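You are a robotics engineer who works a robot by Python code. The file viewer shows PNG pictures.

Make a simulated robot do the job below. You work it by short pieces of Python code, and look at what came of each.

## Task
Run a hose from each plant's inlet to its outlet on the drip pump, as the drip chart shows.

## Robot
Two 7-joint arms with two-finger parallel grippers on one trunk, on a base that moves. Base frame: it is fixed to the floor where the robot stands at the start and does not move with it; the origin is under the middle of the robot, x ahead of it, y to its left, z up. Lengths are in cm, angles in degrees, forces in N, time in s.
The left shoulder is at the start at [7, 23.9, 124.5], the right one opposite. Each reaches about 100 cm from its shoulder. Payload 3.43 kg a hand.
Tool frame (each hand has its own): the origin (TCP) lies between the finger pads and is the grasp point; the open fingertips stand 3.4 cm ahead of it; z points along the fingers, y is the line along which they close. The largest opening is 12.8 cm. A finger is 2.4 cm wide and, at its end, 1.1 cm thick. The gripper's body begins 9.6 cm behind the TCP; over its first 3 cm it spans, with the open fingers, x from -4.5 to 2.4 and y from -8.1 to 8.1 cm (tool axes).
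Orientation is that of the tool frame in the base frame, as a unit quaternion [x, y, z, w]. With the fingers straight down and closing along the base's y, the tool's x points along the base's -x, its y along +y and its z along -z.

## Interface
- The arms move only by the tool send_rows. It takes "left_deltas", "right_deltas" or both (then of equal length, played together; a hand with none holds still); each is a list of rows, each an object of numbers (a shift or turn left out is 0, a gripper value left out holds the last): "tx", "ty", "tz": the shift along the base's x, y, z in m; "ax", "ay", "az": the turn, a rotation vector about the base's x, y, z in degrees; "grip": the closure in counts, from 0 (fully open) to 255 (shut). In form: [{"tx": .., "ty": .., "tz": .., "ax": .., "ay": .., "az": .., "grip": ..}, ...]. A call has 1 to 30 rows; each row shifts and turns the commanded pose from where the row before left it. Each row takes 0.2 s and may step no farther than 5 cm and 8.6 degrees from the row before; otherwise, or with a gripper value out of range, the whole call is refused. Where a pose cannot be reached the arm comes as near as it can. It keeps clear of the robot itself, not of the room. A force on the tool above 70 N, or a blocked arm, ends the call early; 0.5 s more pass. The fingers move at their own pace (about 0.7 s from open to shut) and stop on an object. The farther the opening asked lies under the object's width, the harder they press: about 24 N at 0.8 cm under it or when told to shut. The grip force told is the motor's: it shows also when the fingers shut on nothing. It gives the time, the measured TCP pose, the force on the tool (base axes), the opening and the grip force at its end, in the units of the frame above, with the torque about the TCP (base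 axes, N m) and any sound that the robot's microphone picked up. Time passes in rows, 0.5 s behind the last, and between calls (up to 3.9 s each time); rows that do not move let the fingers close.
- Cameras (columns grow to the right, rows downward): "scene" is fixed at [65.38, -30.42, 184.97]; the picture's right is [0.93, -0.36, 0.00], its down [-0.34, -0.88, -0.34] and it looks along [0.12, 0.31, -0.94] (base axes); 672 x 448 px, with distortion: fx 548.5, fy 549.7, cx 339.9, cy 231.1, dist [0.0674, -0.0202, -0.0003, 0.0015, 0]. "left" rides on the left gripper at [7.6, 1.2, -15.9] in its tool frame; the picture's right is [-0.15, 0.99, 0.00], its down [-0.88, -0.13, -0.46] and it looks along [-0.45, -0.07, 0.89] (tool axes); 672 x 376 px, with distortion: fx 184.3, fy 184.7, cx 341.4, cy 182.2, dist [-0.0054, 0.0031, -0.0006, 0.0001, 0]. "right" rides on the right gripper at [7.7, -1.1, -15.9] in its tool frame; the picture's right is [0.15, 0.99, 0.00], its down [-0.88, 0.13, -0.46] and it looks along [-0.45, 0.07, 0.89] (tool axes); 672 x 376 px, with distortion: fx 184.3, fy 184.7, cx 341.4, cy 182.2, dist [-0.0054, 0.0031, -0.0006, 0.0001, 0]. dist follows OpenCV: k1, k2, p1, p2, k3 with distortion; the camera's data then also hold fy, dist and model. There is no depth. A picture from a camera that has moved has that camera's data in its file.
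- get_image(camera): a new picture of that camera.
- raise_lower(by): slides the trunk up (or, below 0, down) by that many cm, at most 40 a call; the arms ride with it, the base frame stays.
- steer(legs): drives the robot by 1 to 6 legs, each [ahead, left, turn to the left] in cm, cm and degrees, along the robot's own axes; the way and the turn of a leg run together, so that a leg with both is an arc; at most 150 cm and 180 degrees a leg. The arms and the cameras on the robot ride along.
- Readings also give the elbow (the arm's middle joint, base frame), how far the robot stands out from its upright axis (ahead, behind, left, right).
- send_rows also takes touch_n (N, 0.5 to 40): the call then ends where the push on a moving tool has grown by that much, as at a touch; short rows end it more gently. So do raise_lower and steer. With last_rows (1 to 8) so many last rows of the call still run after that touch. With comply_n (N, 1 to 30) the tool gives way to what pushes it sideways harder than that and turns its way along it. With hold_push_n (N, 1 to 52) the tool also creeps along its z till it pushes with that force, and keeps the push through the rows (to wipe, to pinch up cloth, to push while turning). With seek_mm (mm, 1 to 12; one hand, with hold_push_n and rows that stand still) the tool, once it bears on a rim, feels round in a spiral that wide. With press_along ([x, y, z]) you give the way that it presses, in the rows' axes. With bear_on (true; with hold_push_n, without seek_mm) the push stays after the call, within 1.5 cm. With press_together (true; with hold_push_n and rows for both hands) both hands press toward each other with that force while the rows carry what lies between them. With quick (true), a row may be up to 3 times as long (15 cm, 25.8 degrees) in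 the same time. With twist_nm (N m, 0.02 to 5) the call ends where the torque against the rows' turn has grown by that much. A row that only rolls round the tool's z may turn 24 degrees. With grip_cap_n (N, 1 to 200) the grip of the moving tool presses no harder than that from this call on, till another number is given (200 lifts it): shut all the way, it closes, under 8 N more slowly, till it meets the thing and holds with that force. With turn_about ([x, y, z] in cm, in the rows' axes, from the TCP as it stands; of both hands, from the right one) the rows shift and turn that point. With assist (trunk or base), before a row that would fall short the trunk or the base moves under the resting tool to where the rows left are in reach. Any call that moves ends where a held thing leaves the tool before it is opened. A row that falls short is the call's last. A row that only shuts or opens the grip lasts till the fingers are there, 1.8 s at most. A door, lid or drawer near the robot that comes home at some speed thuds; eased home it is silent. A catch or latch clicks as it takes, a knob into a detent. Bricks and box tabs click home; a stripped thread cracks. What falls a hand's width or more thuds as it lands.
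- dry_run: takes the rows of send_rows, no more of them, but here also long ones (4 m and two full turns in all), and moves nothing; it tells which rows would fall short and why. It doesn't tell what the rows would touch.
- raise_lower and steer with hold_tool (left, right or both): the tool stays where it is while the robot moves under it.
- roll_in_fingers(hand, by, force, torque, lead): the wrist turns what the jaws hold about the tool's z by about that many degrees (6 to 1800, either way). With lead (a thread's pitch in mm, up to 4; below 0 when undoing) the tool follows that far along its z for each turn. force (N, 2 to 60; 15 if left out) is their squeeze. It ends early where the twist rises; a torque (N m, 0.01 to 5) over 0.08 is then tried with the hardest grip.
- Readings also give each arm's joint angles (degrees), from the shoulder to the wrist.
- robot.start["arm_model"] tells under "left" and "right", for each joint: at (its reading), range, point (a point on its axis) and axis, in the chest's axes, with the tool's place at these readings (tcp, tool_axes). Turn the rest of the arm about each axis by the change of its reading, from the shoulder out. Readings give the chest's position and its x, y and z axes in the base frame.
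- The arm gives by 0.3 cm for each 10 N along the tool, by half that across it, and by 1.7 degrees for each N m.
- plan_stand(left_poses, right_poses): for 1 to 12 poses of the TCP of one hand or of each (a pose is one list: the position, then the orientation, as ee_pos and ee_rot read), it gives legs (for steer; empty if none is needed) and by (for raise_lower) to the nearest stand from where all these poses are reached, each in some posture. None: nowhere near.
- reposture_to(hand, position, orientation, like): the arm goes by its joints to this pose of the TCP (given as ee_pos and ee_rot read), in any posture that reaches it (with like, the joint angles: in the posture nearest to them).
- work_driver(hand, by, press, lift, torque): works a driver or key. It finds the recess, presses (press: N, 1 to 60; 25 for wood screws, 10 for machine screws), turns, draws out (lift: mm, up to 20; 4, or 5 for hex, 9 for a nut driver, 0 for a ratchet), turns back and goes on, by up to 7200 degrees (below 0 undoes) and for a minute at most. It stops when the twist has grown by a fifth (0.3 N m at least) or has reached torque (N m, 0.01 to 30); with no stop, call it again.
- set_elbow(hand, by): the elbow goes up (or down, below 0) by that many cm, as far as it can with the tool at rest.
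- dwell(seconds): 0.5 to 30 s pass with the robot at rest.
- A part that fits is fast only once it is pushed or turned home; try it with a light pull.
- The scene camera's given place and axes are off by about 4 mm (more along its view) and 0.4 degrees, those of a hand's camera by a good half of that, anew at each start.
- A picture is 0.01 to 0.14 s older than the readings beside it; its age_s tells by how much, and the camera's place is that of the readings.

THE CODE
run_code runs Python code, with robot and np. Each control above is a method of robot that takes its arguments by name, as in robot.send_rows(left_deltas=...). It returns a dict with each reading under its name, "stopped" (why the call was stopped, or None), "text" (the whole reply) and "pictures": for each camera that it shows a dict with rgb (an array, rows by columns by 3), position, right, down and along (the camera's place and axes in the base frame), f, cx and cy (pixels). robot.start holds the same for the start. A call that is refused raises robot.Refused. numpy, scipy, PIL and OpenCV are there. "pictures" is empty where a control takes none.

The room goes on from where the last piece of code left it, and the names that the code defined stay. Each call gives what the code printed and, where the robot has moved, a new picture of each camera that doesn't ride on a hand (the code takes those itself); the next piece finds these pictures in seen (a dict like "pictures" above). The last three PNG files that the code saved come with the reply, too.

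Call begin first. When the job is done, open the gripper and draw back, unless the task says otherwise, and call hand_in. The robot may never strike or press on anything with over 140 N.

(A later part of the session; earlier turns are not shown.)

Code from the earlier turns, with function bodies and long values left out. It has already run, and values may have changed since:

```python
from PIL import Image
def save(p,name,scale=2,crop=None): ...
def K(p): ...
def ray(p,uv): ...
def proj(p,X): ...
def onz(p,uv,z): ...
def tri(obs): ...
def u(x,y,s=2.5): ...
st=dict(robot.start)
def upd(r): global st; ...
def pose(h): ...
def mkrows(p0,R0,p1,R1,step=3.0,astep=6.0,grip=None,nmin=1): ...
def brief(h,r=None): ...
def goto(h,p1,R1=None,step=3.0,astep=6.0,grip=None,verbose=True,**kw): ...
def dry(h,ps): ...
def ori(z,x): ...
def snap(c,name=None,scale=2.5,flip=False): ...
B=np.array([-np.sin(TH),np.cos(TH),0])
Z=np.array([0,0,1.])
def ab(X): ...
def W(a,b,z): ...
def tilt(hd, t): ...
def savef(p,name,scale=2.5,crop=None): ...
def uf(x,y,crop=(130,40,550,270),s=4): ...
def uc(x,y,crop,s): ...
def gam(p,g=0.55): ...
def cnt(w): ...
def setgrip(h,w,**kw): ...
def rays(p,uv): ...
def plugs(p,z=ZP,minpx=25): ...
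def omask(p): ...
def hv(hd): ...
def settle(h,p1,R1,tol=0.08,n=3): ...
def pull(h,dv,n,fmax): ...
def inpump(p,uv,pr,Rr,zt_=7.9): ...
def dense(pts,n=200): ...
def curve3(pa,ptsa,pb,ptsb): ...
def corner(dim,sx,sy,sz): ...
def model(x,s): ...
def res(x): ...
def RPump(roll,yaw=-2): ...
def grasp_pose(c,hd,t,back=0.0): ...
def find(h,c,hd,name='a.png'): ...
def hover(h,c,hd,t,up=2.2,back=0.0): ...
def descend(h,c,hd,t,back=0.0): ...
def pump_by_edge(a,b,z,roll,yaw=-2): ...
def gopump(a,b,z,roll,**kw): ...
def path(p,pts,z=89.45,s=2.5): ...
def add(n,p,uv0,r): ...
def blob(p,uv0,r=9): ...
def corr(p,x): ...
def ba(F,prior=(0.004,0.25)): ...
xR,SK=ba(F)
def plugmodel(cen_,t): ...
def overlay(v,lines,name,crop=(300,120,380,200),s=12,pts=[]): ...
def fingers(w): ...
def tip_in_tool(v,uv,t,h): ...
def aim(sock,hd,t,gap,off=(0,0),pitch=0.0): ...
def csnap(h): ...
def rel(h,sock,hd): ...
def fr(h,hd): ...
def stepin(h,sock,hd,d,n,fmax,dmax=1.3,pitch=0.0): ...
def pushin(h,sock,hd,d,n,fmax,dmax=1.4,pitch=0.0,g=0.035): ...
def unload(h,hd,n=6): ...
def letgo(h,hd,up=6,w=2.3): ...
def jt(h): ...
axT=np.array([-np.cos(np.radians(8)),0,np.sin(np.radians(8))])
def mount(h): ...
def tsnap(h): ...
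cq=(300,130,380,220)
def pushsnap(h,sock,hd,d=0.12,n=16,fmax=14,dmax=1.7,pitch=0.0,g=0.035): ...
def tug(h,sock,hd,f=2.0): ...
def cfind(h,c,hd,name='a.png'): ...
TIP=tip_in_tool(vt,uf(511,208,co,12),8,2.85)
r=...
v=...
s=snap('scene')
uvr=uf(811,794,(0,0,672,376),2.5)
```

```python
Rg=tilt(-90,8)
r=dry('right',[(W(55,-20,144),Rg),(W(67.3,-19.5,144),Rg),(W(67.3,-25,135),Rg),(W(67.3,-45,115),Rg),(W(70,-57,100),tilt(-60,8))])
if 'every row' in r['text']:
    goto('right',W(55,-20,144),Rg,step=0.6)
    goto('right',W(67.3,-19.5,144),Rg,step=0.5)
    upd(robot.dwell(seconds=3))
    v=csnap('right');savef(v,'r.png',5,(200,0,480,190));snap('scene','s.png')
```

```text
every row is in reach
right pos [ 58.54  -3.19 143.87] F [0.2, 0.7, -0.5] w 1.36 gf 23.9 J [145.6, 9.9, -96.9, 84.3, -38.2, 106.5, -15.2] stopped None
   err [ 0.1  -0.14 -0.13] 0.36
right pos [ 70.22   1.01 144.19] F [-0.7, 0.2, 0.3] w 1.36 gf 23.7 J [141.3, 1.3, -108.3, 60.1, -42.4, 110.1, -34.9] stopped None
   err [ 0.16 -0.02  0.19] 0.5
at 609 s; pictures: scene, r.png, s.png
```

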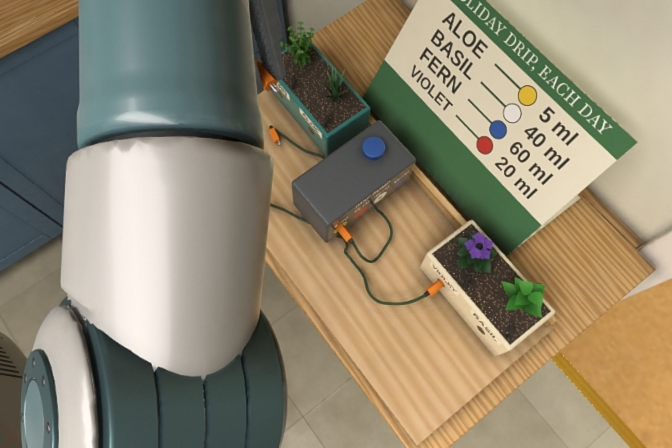

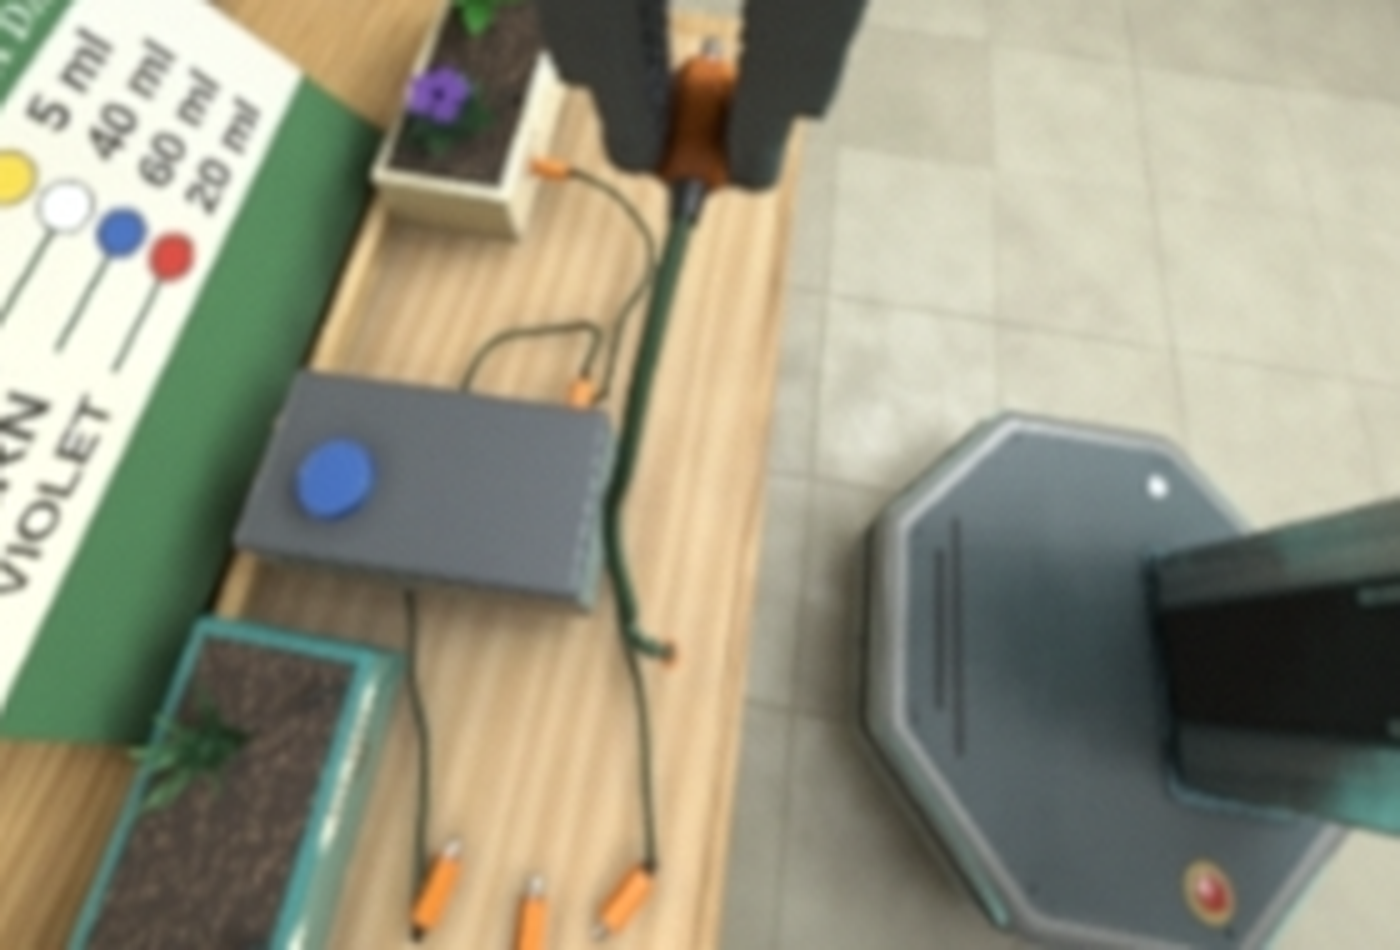

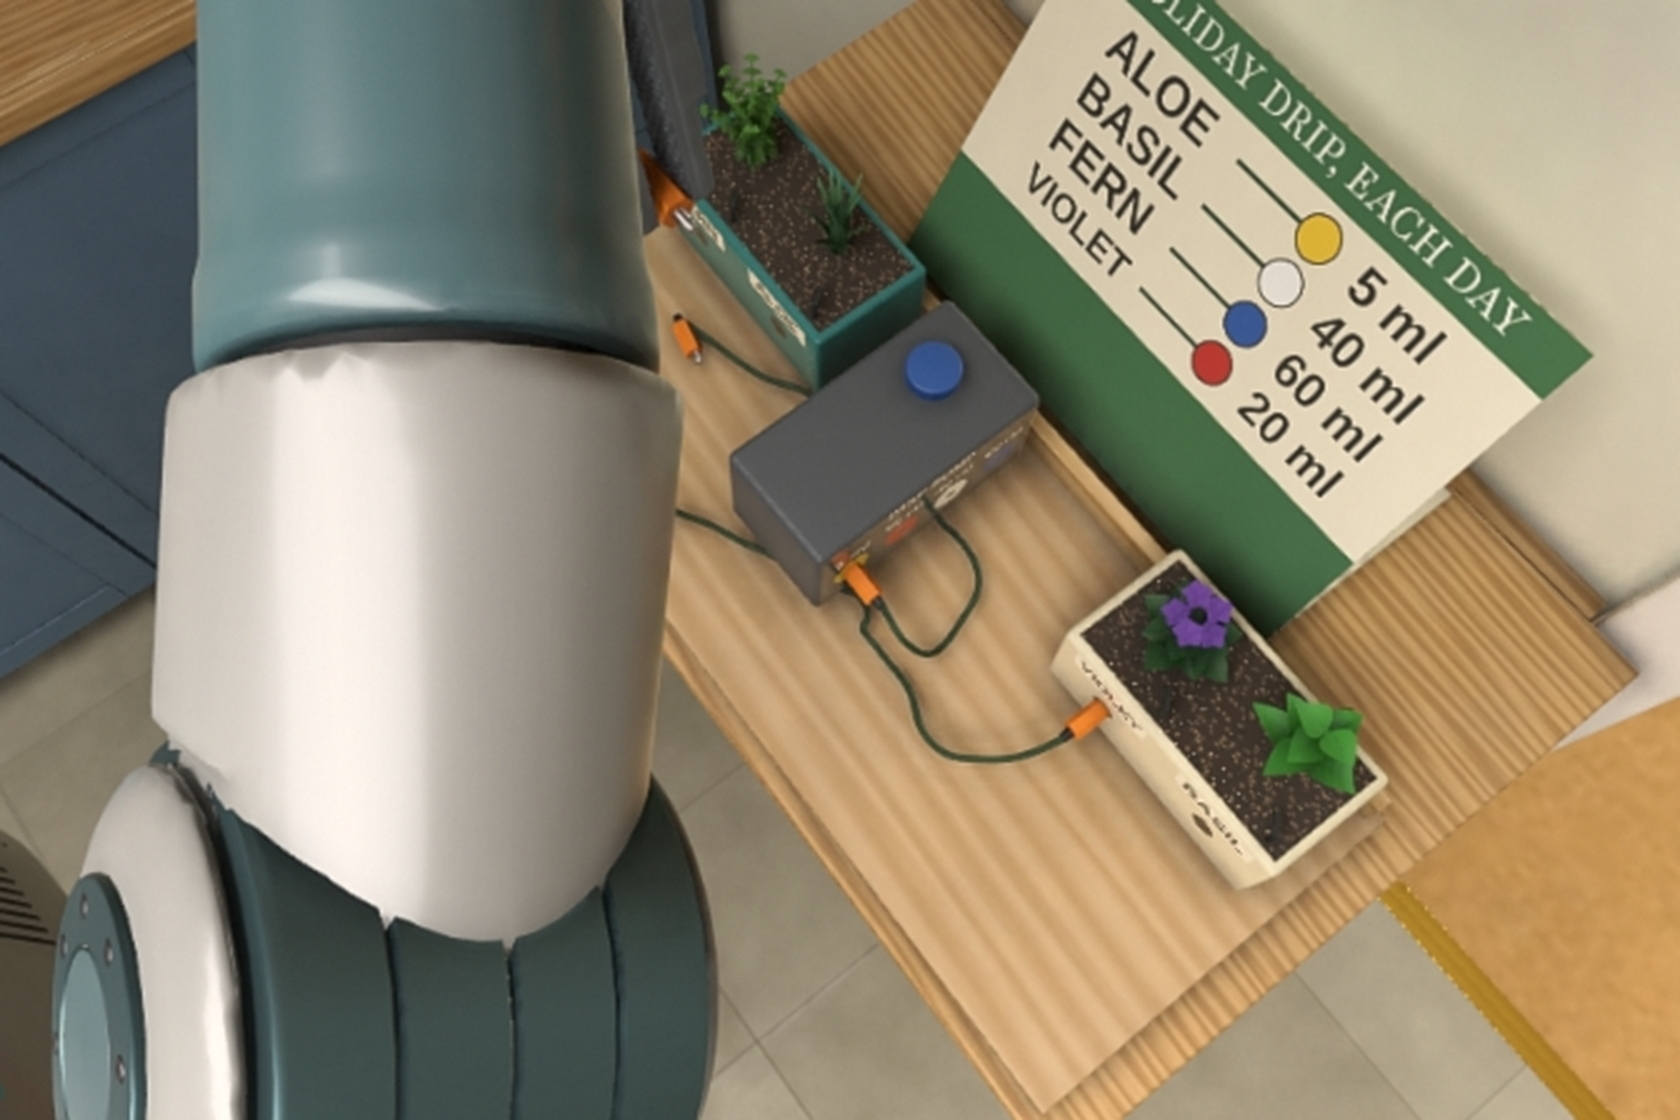

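```python
goto('right',W(67.3,-21,141),Rg,step=0.4,verbose=False)
goto('right',W(67.3,-28,137),Rg,step=0.5,verbose=False)
v=csnap('right');savef(v,'r0.png',5,(200,0,480,190));plugs(v)
goto('right',W(67.3,-36,131),Rg,step=0.6,verbose=False)
v=csnap('right');savef(v,'r.png',5,(200,0,480,190));plugs(v)
```

```text
plug [ 68.81 -13.35] ang 118.4 L 2.34 W 1.22 n 57 [357.67  29.25]
plug [ 69.87 -54.45] ang 92.3 L 11.78 W 3.58 n 172 [339.23 165.65]
plug [ 81.45 -42.08] ang 175.2 L 2.75 W 1.25 n 40 [386.93 124.  ]
plug [ 69.21 -55.55] ang 120.7 L 4.11 W 3.00 n 86 [340.24 157.78]
plug [ 69.46 -61.47] ang 89.7 L 3.88 W 3.06 n 79 [338.57 172.58]
at 620 s; pictures: scene, r0.png, r.png
```

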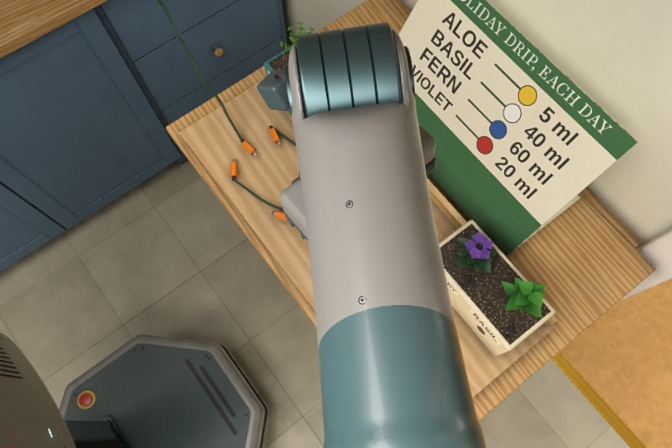

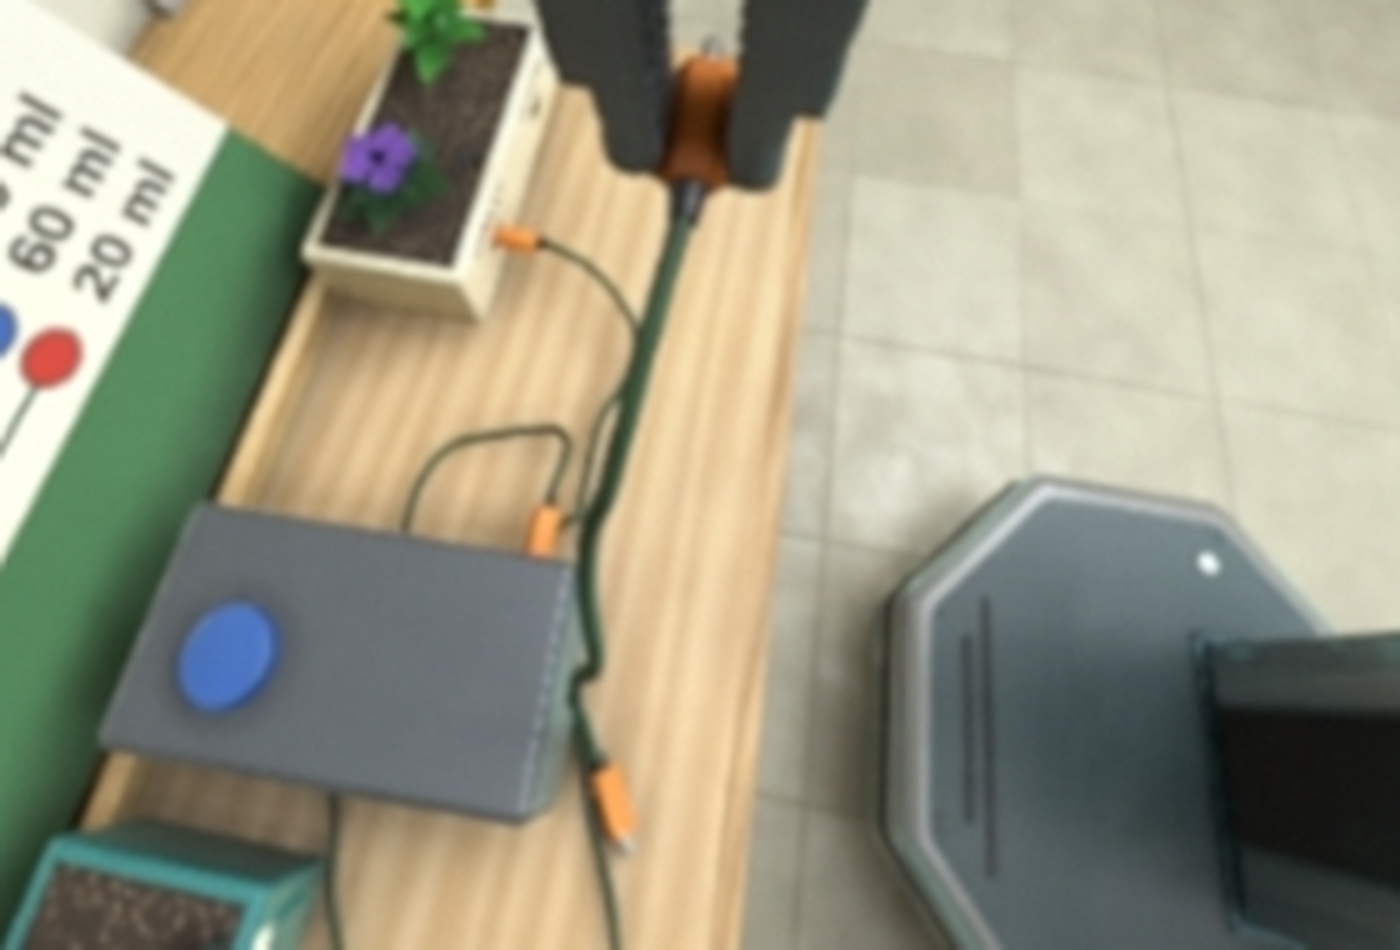

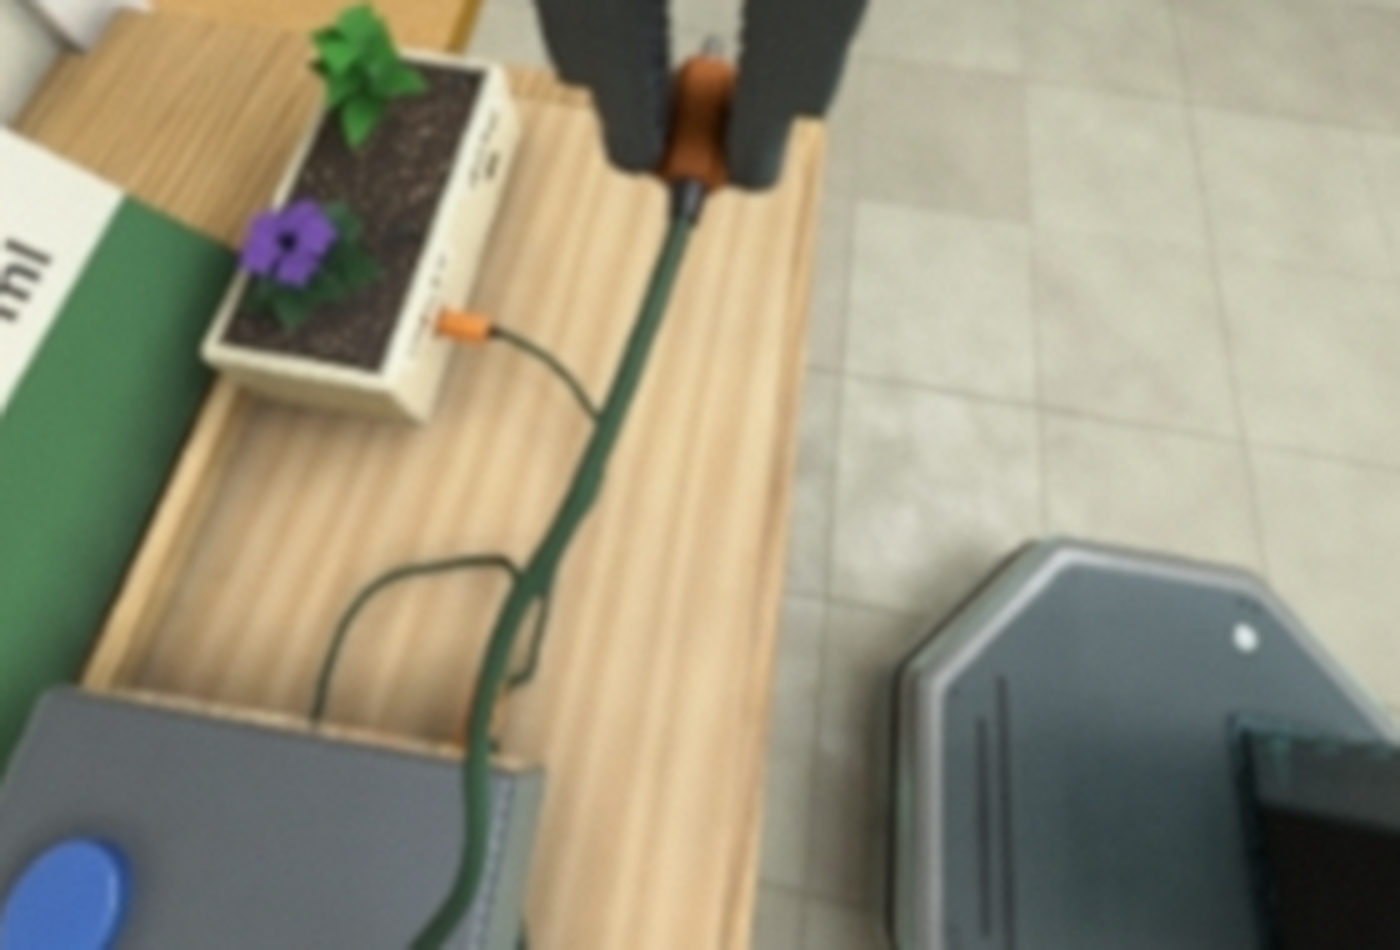

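```python
goto('right',W(65.5,-46,126),Rg,step=0.6,verbose=False)
goto('right',W(65.5,-55,116),Rg,step=0.6)
s=snap('scene','s.png');plugs(s)
v=csnap('right');savef(v,'r.png',5,(200,0,480,190))
```

```text
right pos [ 78.7  -33.32 116.1 ] F [0.2, 0.0, 0.3] w 1.36 gf 23.5 J [132.1, 52.1, -122.3, 113.0, -71.6, 89.4, -37.8] stopped None
   err [-0.02  0.13  0.1 ] 0.3
plug [76.96  2.27] ang 74.6 L 3.34 W 1.48 n 116 [273.91 134.63]
plug [71.43  3.19] ang 91.3 L 3.19 W 1.52 n 117 [248.03 146.89]
plug [66.59  0.99] ang 56.2 L 3.26 W 1.66 n 138 [233.86 168.96]
plug [ 80.05 -20.8 ] ang 3.3 L 2.57 W 0.72 n 51 [360.12 211.73]
plug [ 67.65 -12.08] ang 98.8 L 3.03 W 1.62 n 136 [278.79 215.89]
plug [ 75.21 -21.89] ang 88.7 L 4.02 W 1.72 n 194 [343.45 231.29]
plug [ 81.34 -40.1 ] ang 0.1 L 3.17 W 1.67 n 169 [434.44 287.22]
at 631 s; pictures: scene, s.png, r.png
```

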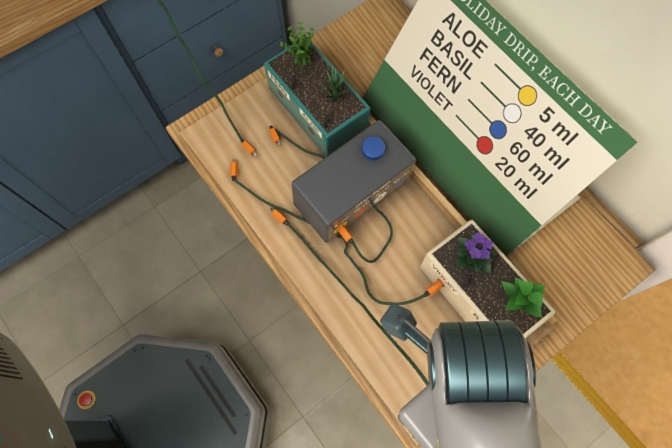

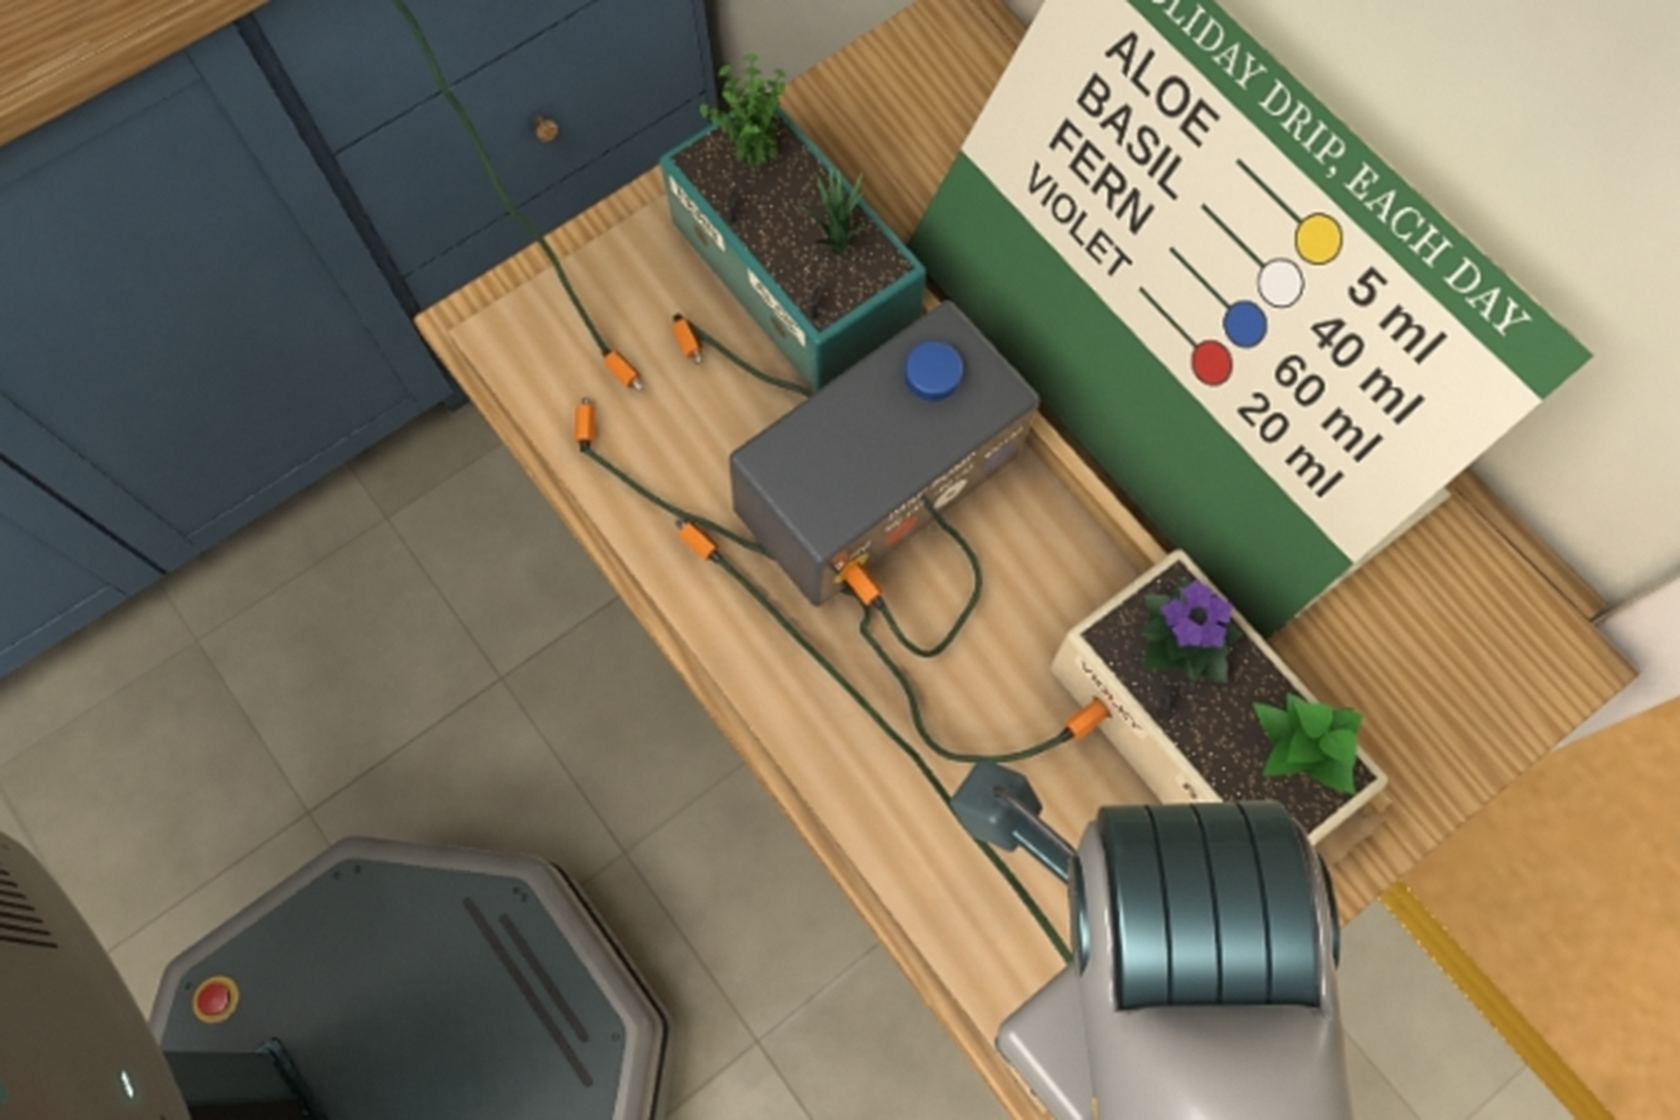

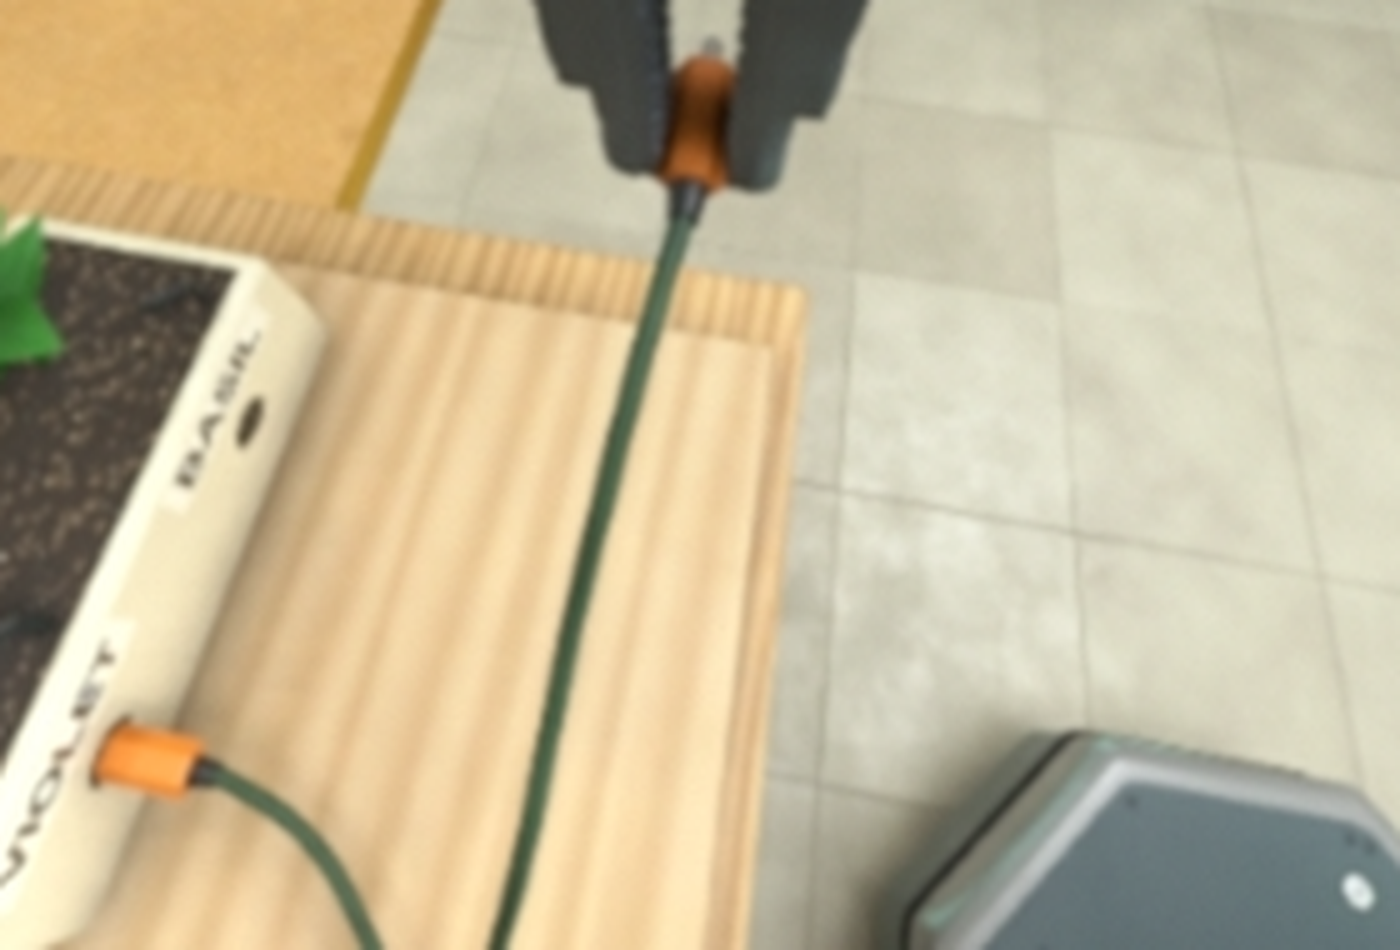

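```python
goto('right',W(65.8,-63,110),Rg,step=0.6,verbose=False)
s=snap('scene');plugs(s)
goto('right',W(71,-62,104),tilt(-55,8),step=0.6,astep=3,verbose=False)
goto('right',W(75,-56,100),tilt(-20,8),step=0.6,astep=3)
s=snap('scene','s.png');plugs(s)
v=csnap('right');savef(v,'r.png')
```

```text
plug [76.95  2.25] ang 74.1 L 3.36 W 1.51 n 118 [273.91 134.71]
plug [71.46  3.18] ang 91.6 L 3.18 W 1.57 n 121 [248.16 146.86]
plug [66.61  1.  ] ang 57.3 L 3.26 W 1.63 n 136 [233.93 168.9 ]
plug [ 80.04 -20.79] ang 3.4 L 2.62 W 0.70 n 49 [360.06 211.69]
plug [ 75.21 -21.9 ] ang 88.7 L 4.10 W 1.74 n 199 [343.48 231.32]
plug [ 67.55 -16.32] ang 87.8 L 3.11 W 1.59 n 140 [291.93 233.14]
plug [ 81.33 -40.1 ] ang 179.7 L 3.19 W 1.67 n 170 [434.39 287.24]
right pos [ 88.04 -31.47 100.06] F [0.3, -0.5, 0.2] w 1.36 gf 24.3 J [110.0, 52.2, -120.4, 103.9, -89.3, 70.2, -110.6] stopped None
   err [-0.06  0.16  0.06] 0.24
plug [76.96  2.25] ang 74.4 L 3.37 W 1.50 n 117 [273.93 134.68]
plug [71.44  3.24] ang 91.8 L 3.25 W 1.55 n 122 [247.88 146.7 ]
plug [66.6   0.99] ang 56.8 L 3.26 W 1.65 n 137 [233.89 168.93]
plug [ 80.03 -20.79] ang 4.3 L 2.64 W 0.67 n 47 [360.   211.74]
plug [ 75.21 -21.88] ang 88.9 L 4.10 W 1.72 n 198 [343.45 231.25]
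plug [ 67.54 -16.25] ang 87.4 L 3.16 W 1.58 n 142 [291.69 232.88]
plug [ 81.33 -40.09] ang 179.3 L 3.19 W 1.66 n 169 [434.4 287.2]
at 643 s; pictures: scene, s.png, r.png
```

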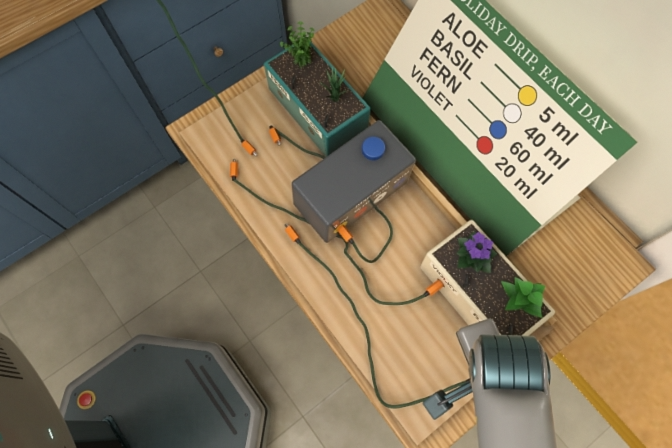

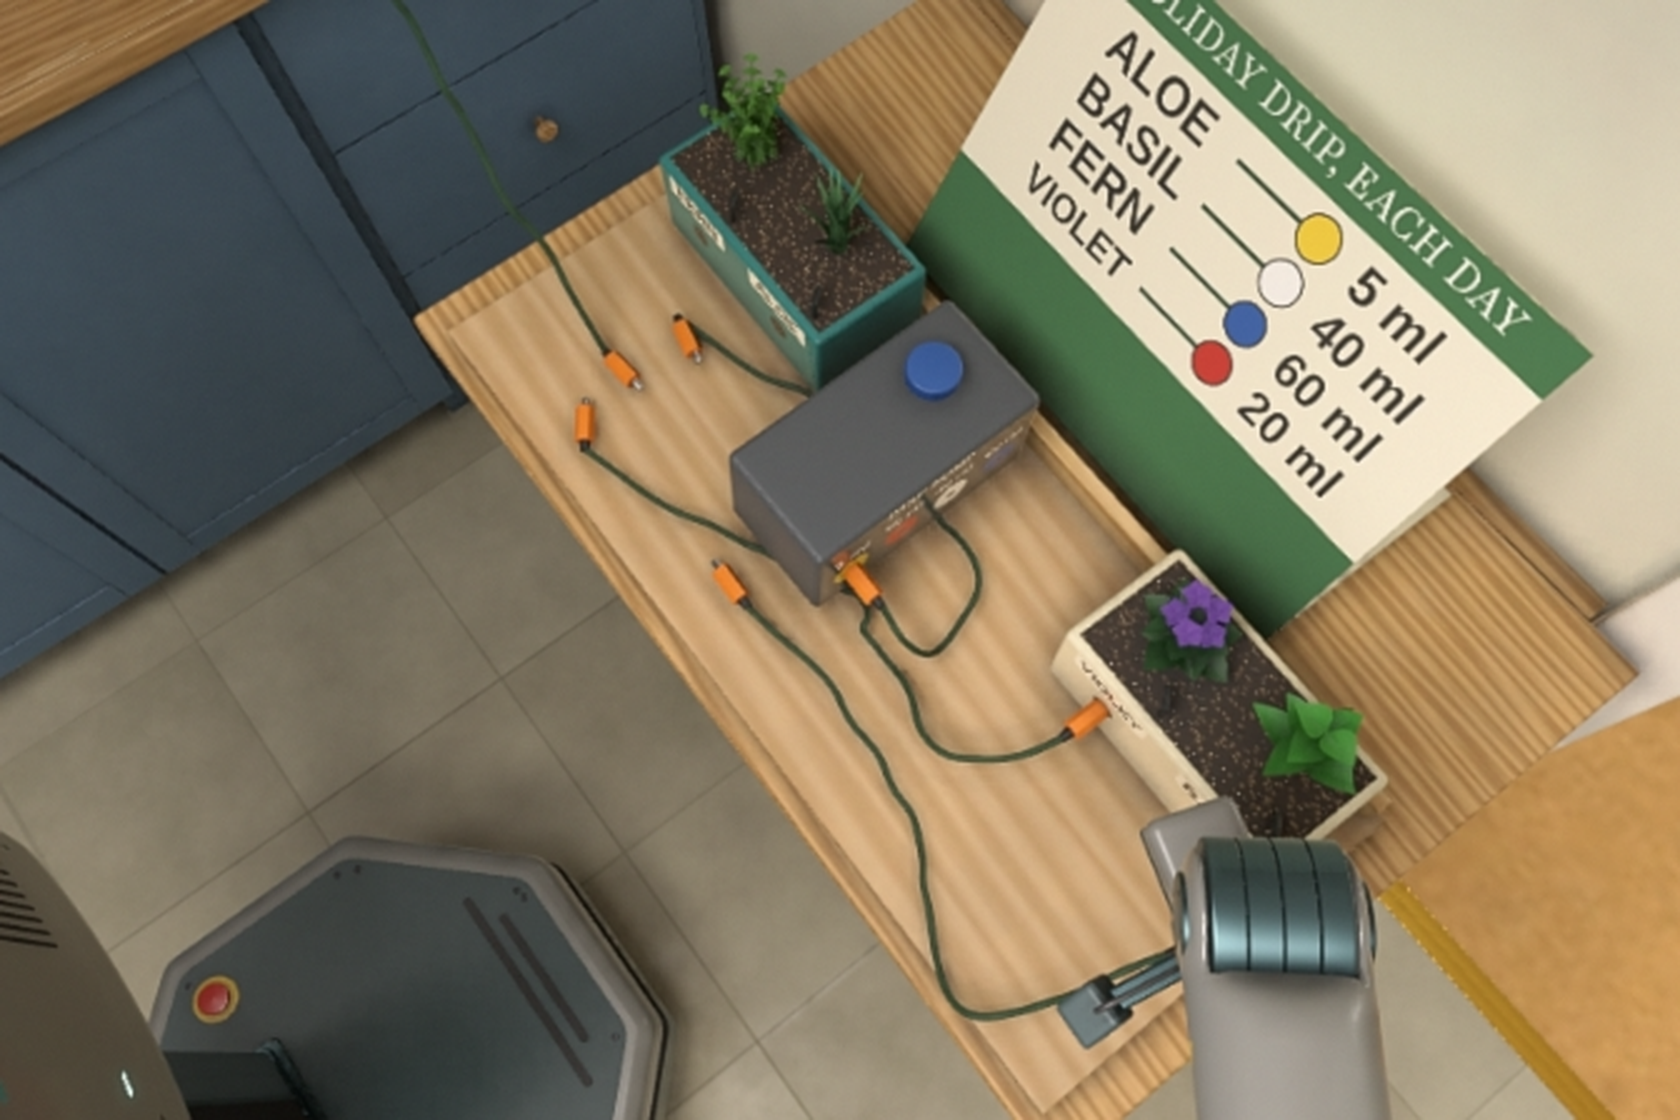

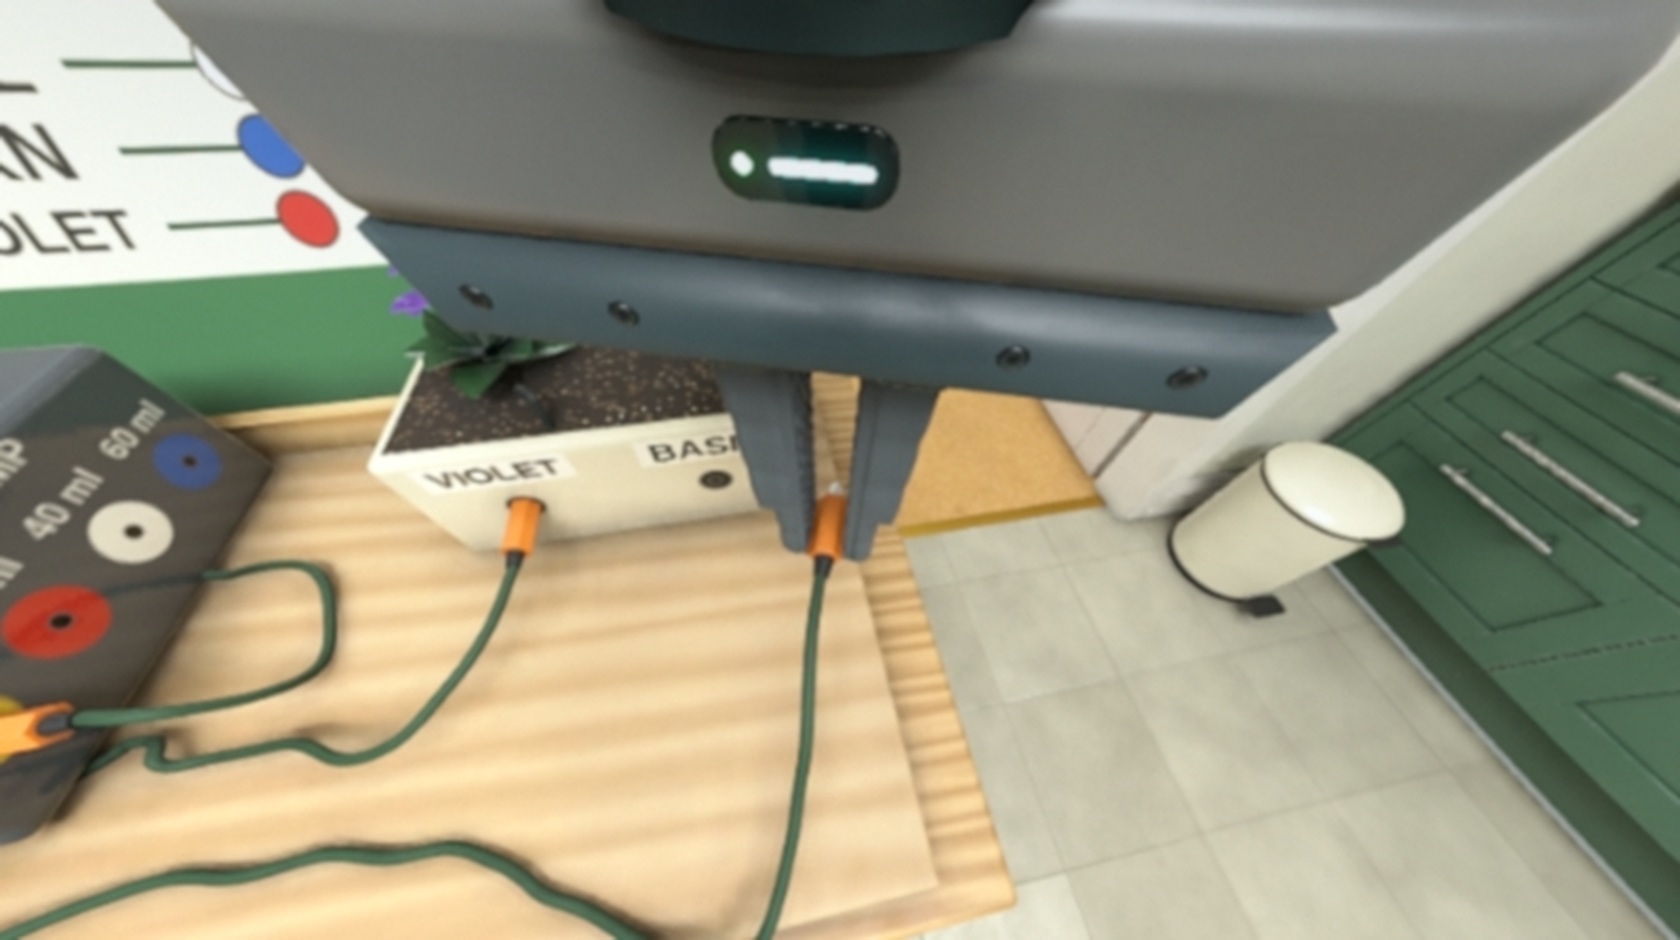

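```python
for q in [(1255,703),(1263,775),(1300,790),(1290,695),(1320,740)]:
    print([ab(onz(s,(q[0]/2.5,q[1]/2.5),z)) for z in (102,106.5)])
S=SK['basil'];hd=-0.5
p,Rg=aim(S,hd,8,1.4)
r=goto('right',p,Rg,step=0.5,astep=3,touch_n=4)
settle('right',p,Rg)
vt=tsnap('right');overlay(vt,[[TIP-4*axT,TIP+3*axT]],'r.png',cq,12);print(rel('right',S,hd))
```

```text
[array([ 86.61, -46.82, 102.  ]), array([ 84.82, -46.9 , 106.5 ])]
[array([ 83.85, -50.35, 102.  ]), array([ 82.21, -50.23, 106.5 ])]
[array([ 84.95, -52.36, 102.  ]), array([ 83.25, -52.13, 106.5 ])]
[array([ 88.65, -47.77, 102.  ]), array([ 86.75, -47.8 , 106.5 ])]
[array([ 88.08, -50.91, 102.  ]), array([ 86.21, -50.77, 106.5 ])]
right pos [ 88.83 -26.61  96.58] F [0.4, -0.2, 0.1] w 1.36 gf 24.0 J [104.3, 47.1, -118.5, 100.8, -90.3, 65.6, -127.4] stopped None
   err [ 0.12 -0.37  0.18] 0.35
settled [ 77.22 -51.11  96.58] err [ 0.08 -0.06  0.18] 0.47
[-1.37 -0.07  0.16]
at 648 s; pictures: scene, r.png
```

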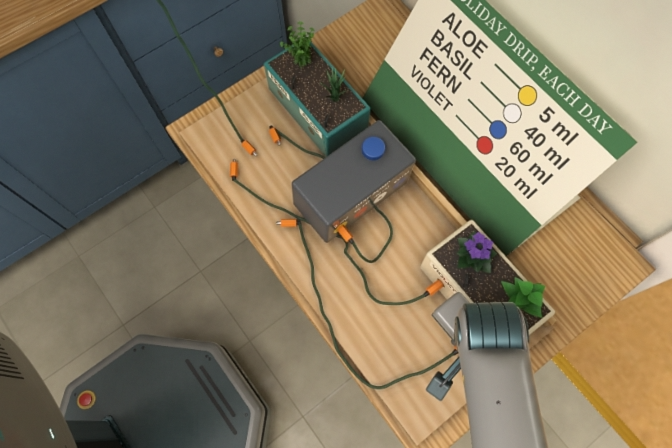

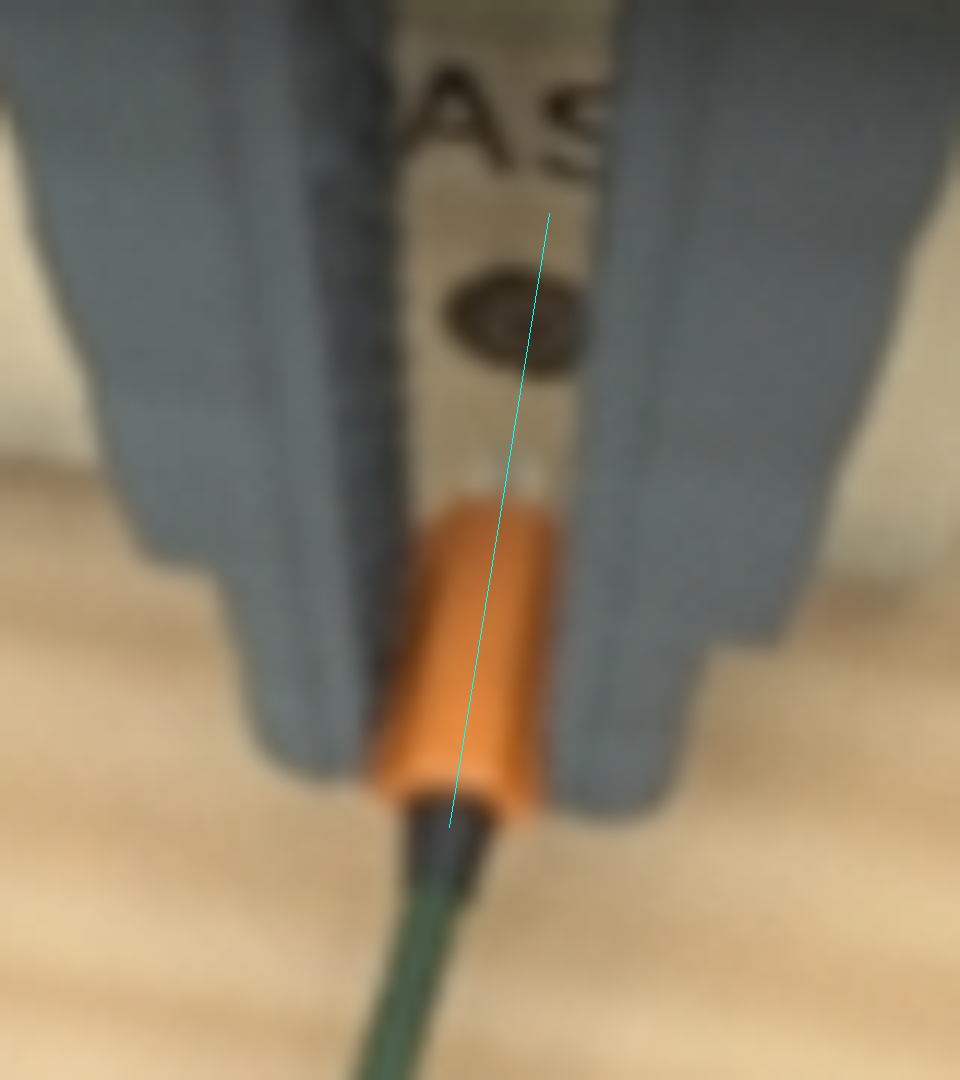

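```python
S=SK['basil']-0.13*Z
m=0.04*B-0.2*Z;upd(robot.send_rows(right_deltas=[{'tx':m[0]/100,'ty':m[1]/100,'tz':m[2]/100},{}]))
stepin('right',S,hd,0.3,3,3.0,dmax=-0.3)
stepin('right',S,hd,0.15,12,3.0,dmax=0.9)
vt=tsnap('right');overlay(vt,[[TIP-4*axT,TIP+3*axT]],'r.png',cq,12)
```

```text
depth,left,up [-0.88 -0.05 -0.05] F [ 0.68  0.53 -0.2 ] [] 
depth,left,up [-0.82 -0.06 -0.05] F [-0.15 -0.16  0.1 ] [] 
depth,left,up [-0.5  0.1  0.1] F [-0.33 -0.42  0.  ] [] 
depth,left,up [-0.37  0.03  0.08] F [-0.42 -0.71  0.  ] [] 
depth,left,up [-0.05  0.02  0.03] F [ 0.04 -0.22  0.7 ] [] 
depth,left,up [0.05 0.07 0.1 ] F [ 0.4  0.3 -1.2] [] 
depth,left,up [0.16 0.05 0.04] F [-0.1   0.03 -0.5 ] [] 
depth,left,up [0.24 0.15 0.04] F [ 0.99 -0.19  0.4 ] [] 
depth,left,up [ 0.52  0.06 -0.06] F [-0.93 -1.39 -0.4 ] [] 
depth,left,up [0.55 0.03 0.02] F [-2.84 -1.14  0.1 ] [] 
depth,left,up [ 0.61 -0.04  0.05] F [-3.54 -1.04 -0.9 ] []
at 657 s; pictures: scene, r.png
```

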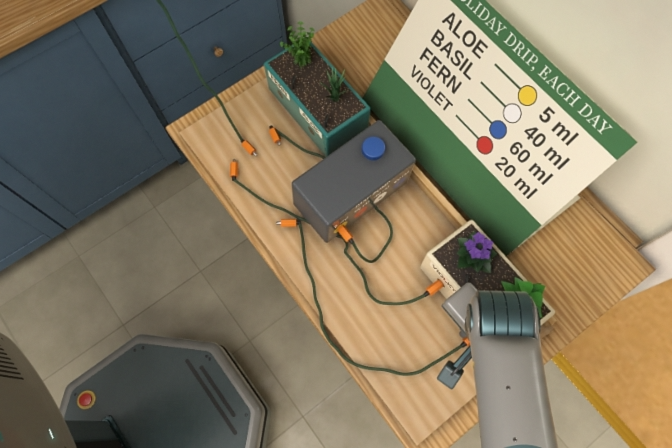

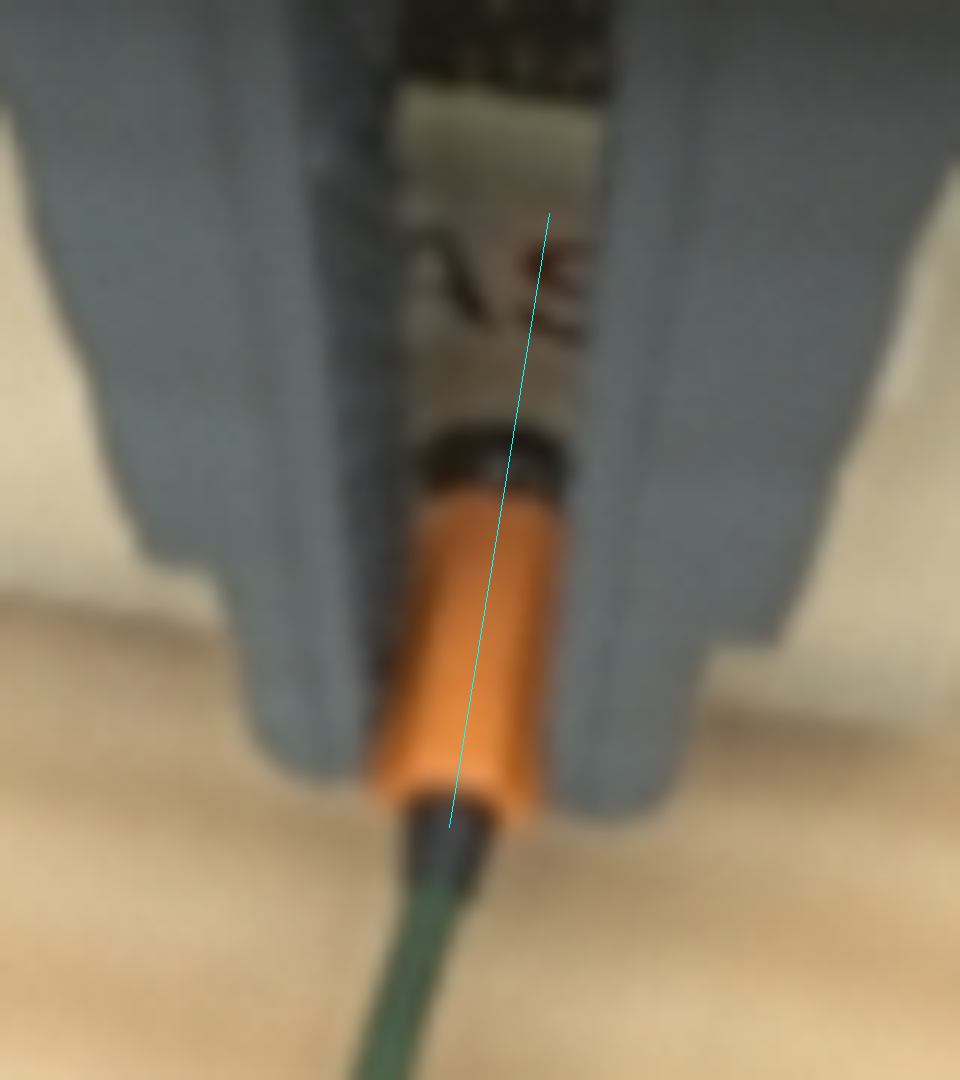

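```python
def seat(h,S,hd,pitch=0.0,fmax=14,up=5):
    snd=pushsnap(h,S,hd,pitch=pitch,fmax=fmax)
    if snd and 'snap' in snd[0]:
        pushsnap(h,S,hd,d=0.1,n=3,fmax=8,pitch=pitch,dmax=2.2)
        tug(h,S,hd)
        vt=tsnap(h);overlay(vt,[],'r0.png',cq,12)
        letgo(h,hd,up=up)
        v=csnap(h);savef(v,'r.png',4,(130,40,550,270));return True
    vt=tsnap(h);overlay(vt,[],'r0.png',cq,12);return False
seat('right',S,hd)
```

```text
depth,left,up [0.78 0.05 0.05] F [-6.12 -2.36  0.5 ] [] 
depth,left,up [ 0.75 -0.03 -0.02] F [-5.36 -1.54  3.3 ] [] 
depth,left,up [ 0.79 -0.04 -0.01] F [-7.9  -1.31  1.9 ] [] 
depth,left,up [ 1.02  0.08 -0.01] F [-7.29 -0.66  0.4 ] [] 
depth,left,up [ 0.95  0.02 -0.06] F [-9.48 -0.32  1.  ] [] 
depth,left,up [ 1.07 -0.08 -0.01] F [-5.83  1.1  -1.8 ] [] 
depth,left,up [ 1.28  0.11 -0.04] F [-7.29  0.39  1.1 ] ['heard: snap'] 
depth,left,up [ 1.46 -0.04  0.06] F [-7.47  0.13 -1.7 ] [] 
depth,left,up [ 1.46 -0.04  0.06] F [-8.34 -0.35  1.2 ] [] 
tug [ 1.46 -0.03  0.06] -8.6 []
tug [ 1.47 -0.02  0.07] -5.74 []
tug [ 1.48 -0.02  0.07] -5.22 []
tug [ 1.48 -0.03  0.07] -2.27 []
tug [ 1.46 -0.02  0.06] -0.44 []
tug [ 1.47 -0.02  0.08] 1.8 []
tug [ 1.47 -0.03  0.08] 4.02 []
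mean F [ 4.6  -1.06 -0.43]
mean F [ 3.44  0.37 -0.68]
mean F [ 1.57 -0.96 -0.44]
mean F [-1.49  0.23 -0.51]
mean F [-2.09  0.49 -0.33]
mean F [ 2.35  0.58 -0.67]
right pos [ 91.47 -25.42  96.19] F [0.3, 0.0, -0.4] w 2.26 gf 0.0 J [103.4, 44.0, -118.1, 94.2, -87.5, 65.5, -131.2] stopped None
right pos [ 90.83 -25.71 101.13] F [-0.3, -0.1, -0.9] w 2.26 gf 0.0 J [108.2, 45.0, -117.5, 96.1, -84.4, 69.3, -131.7] stopped None
   err [-0.   -0.09 -0.02] 0.11
at 681 s; pictures: scene, r0.png, r.png
```

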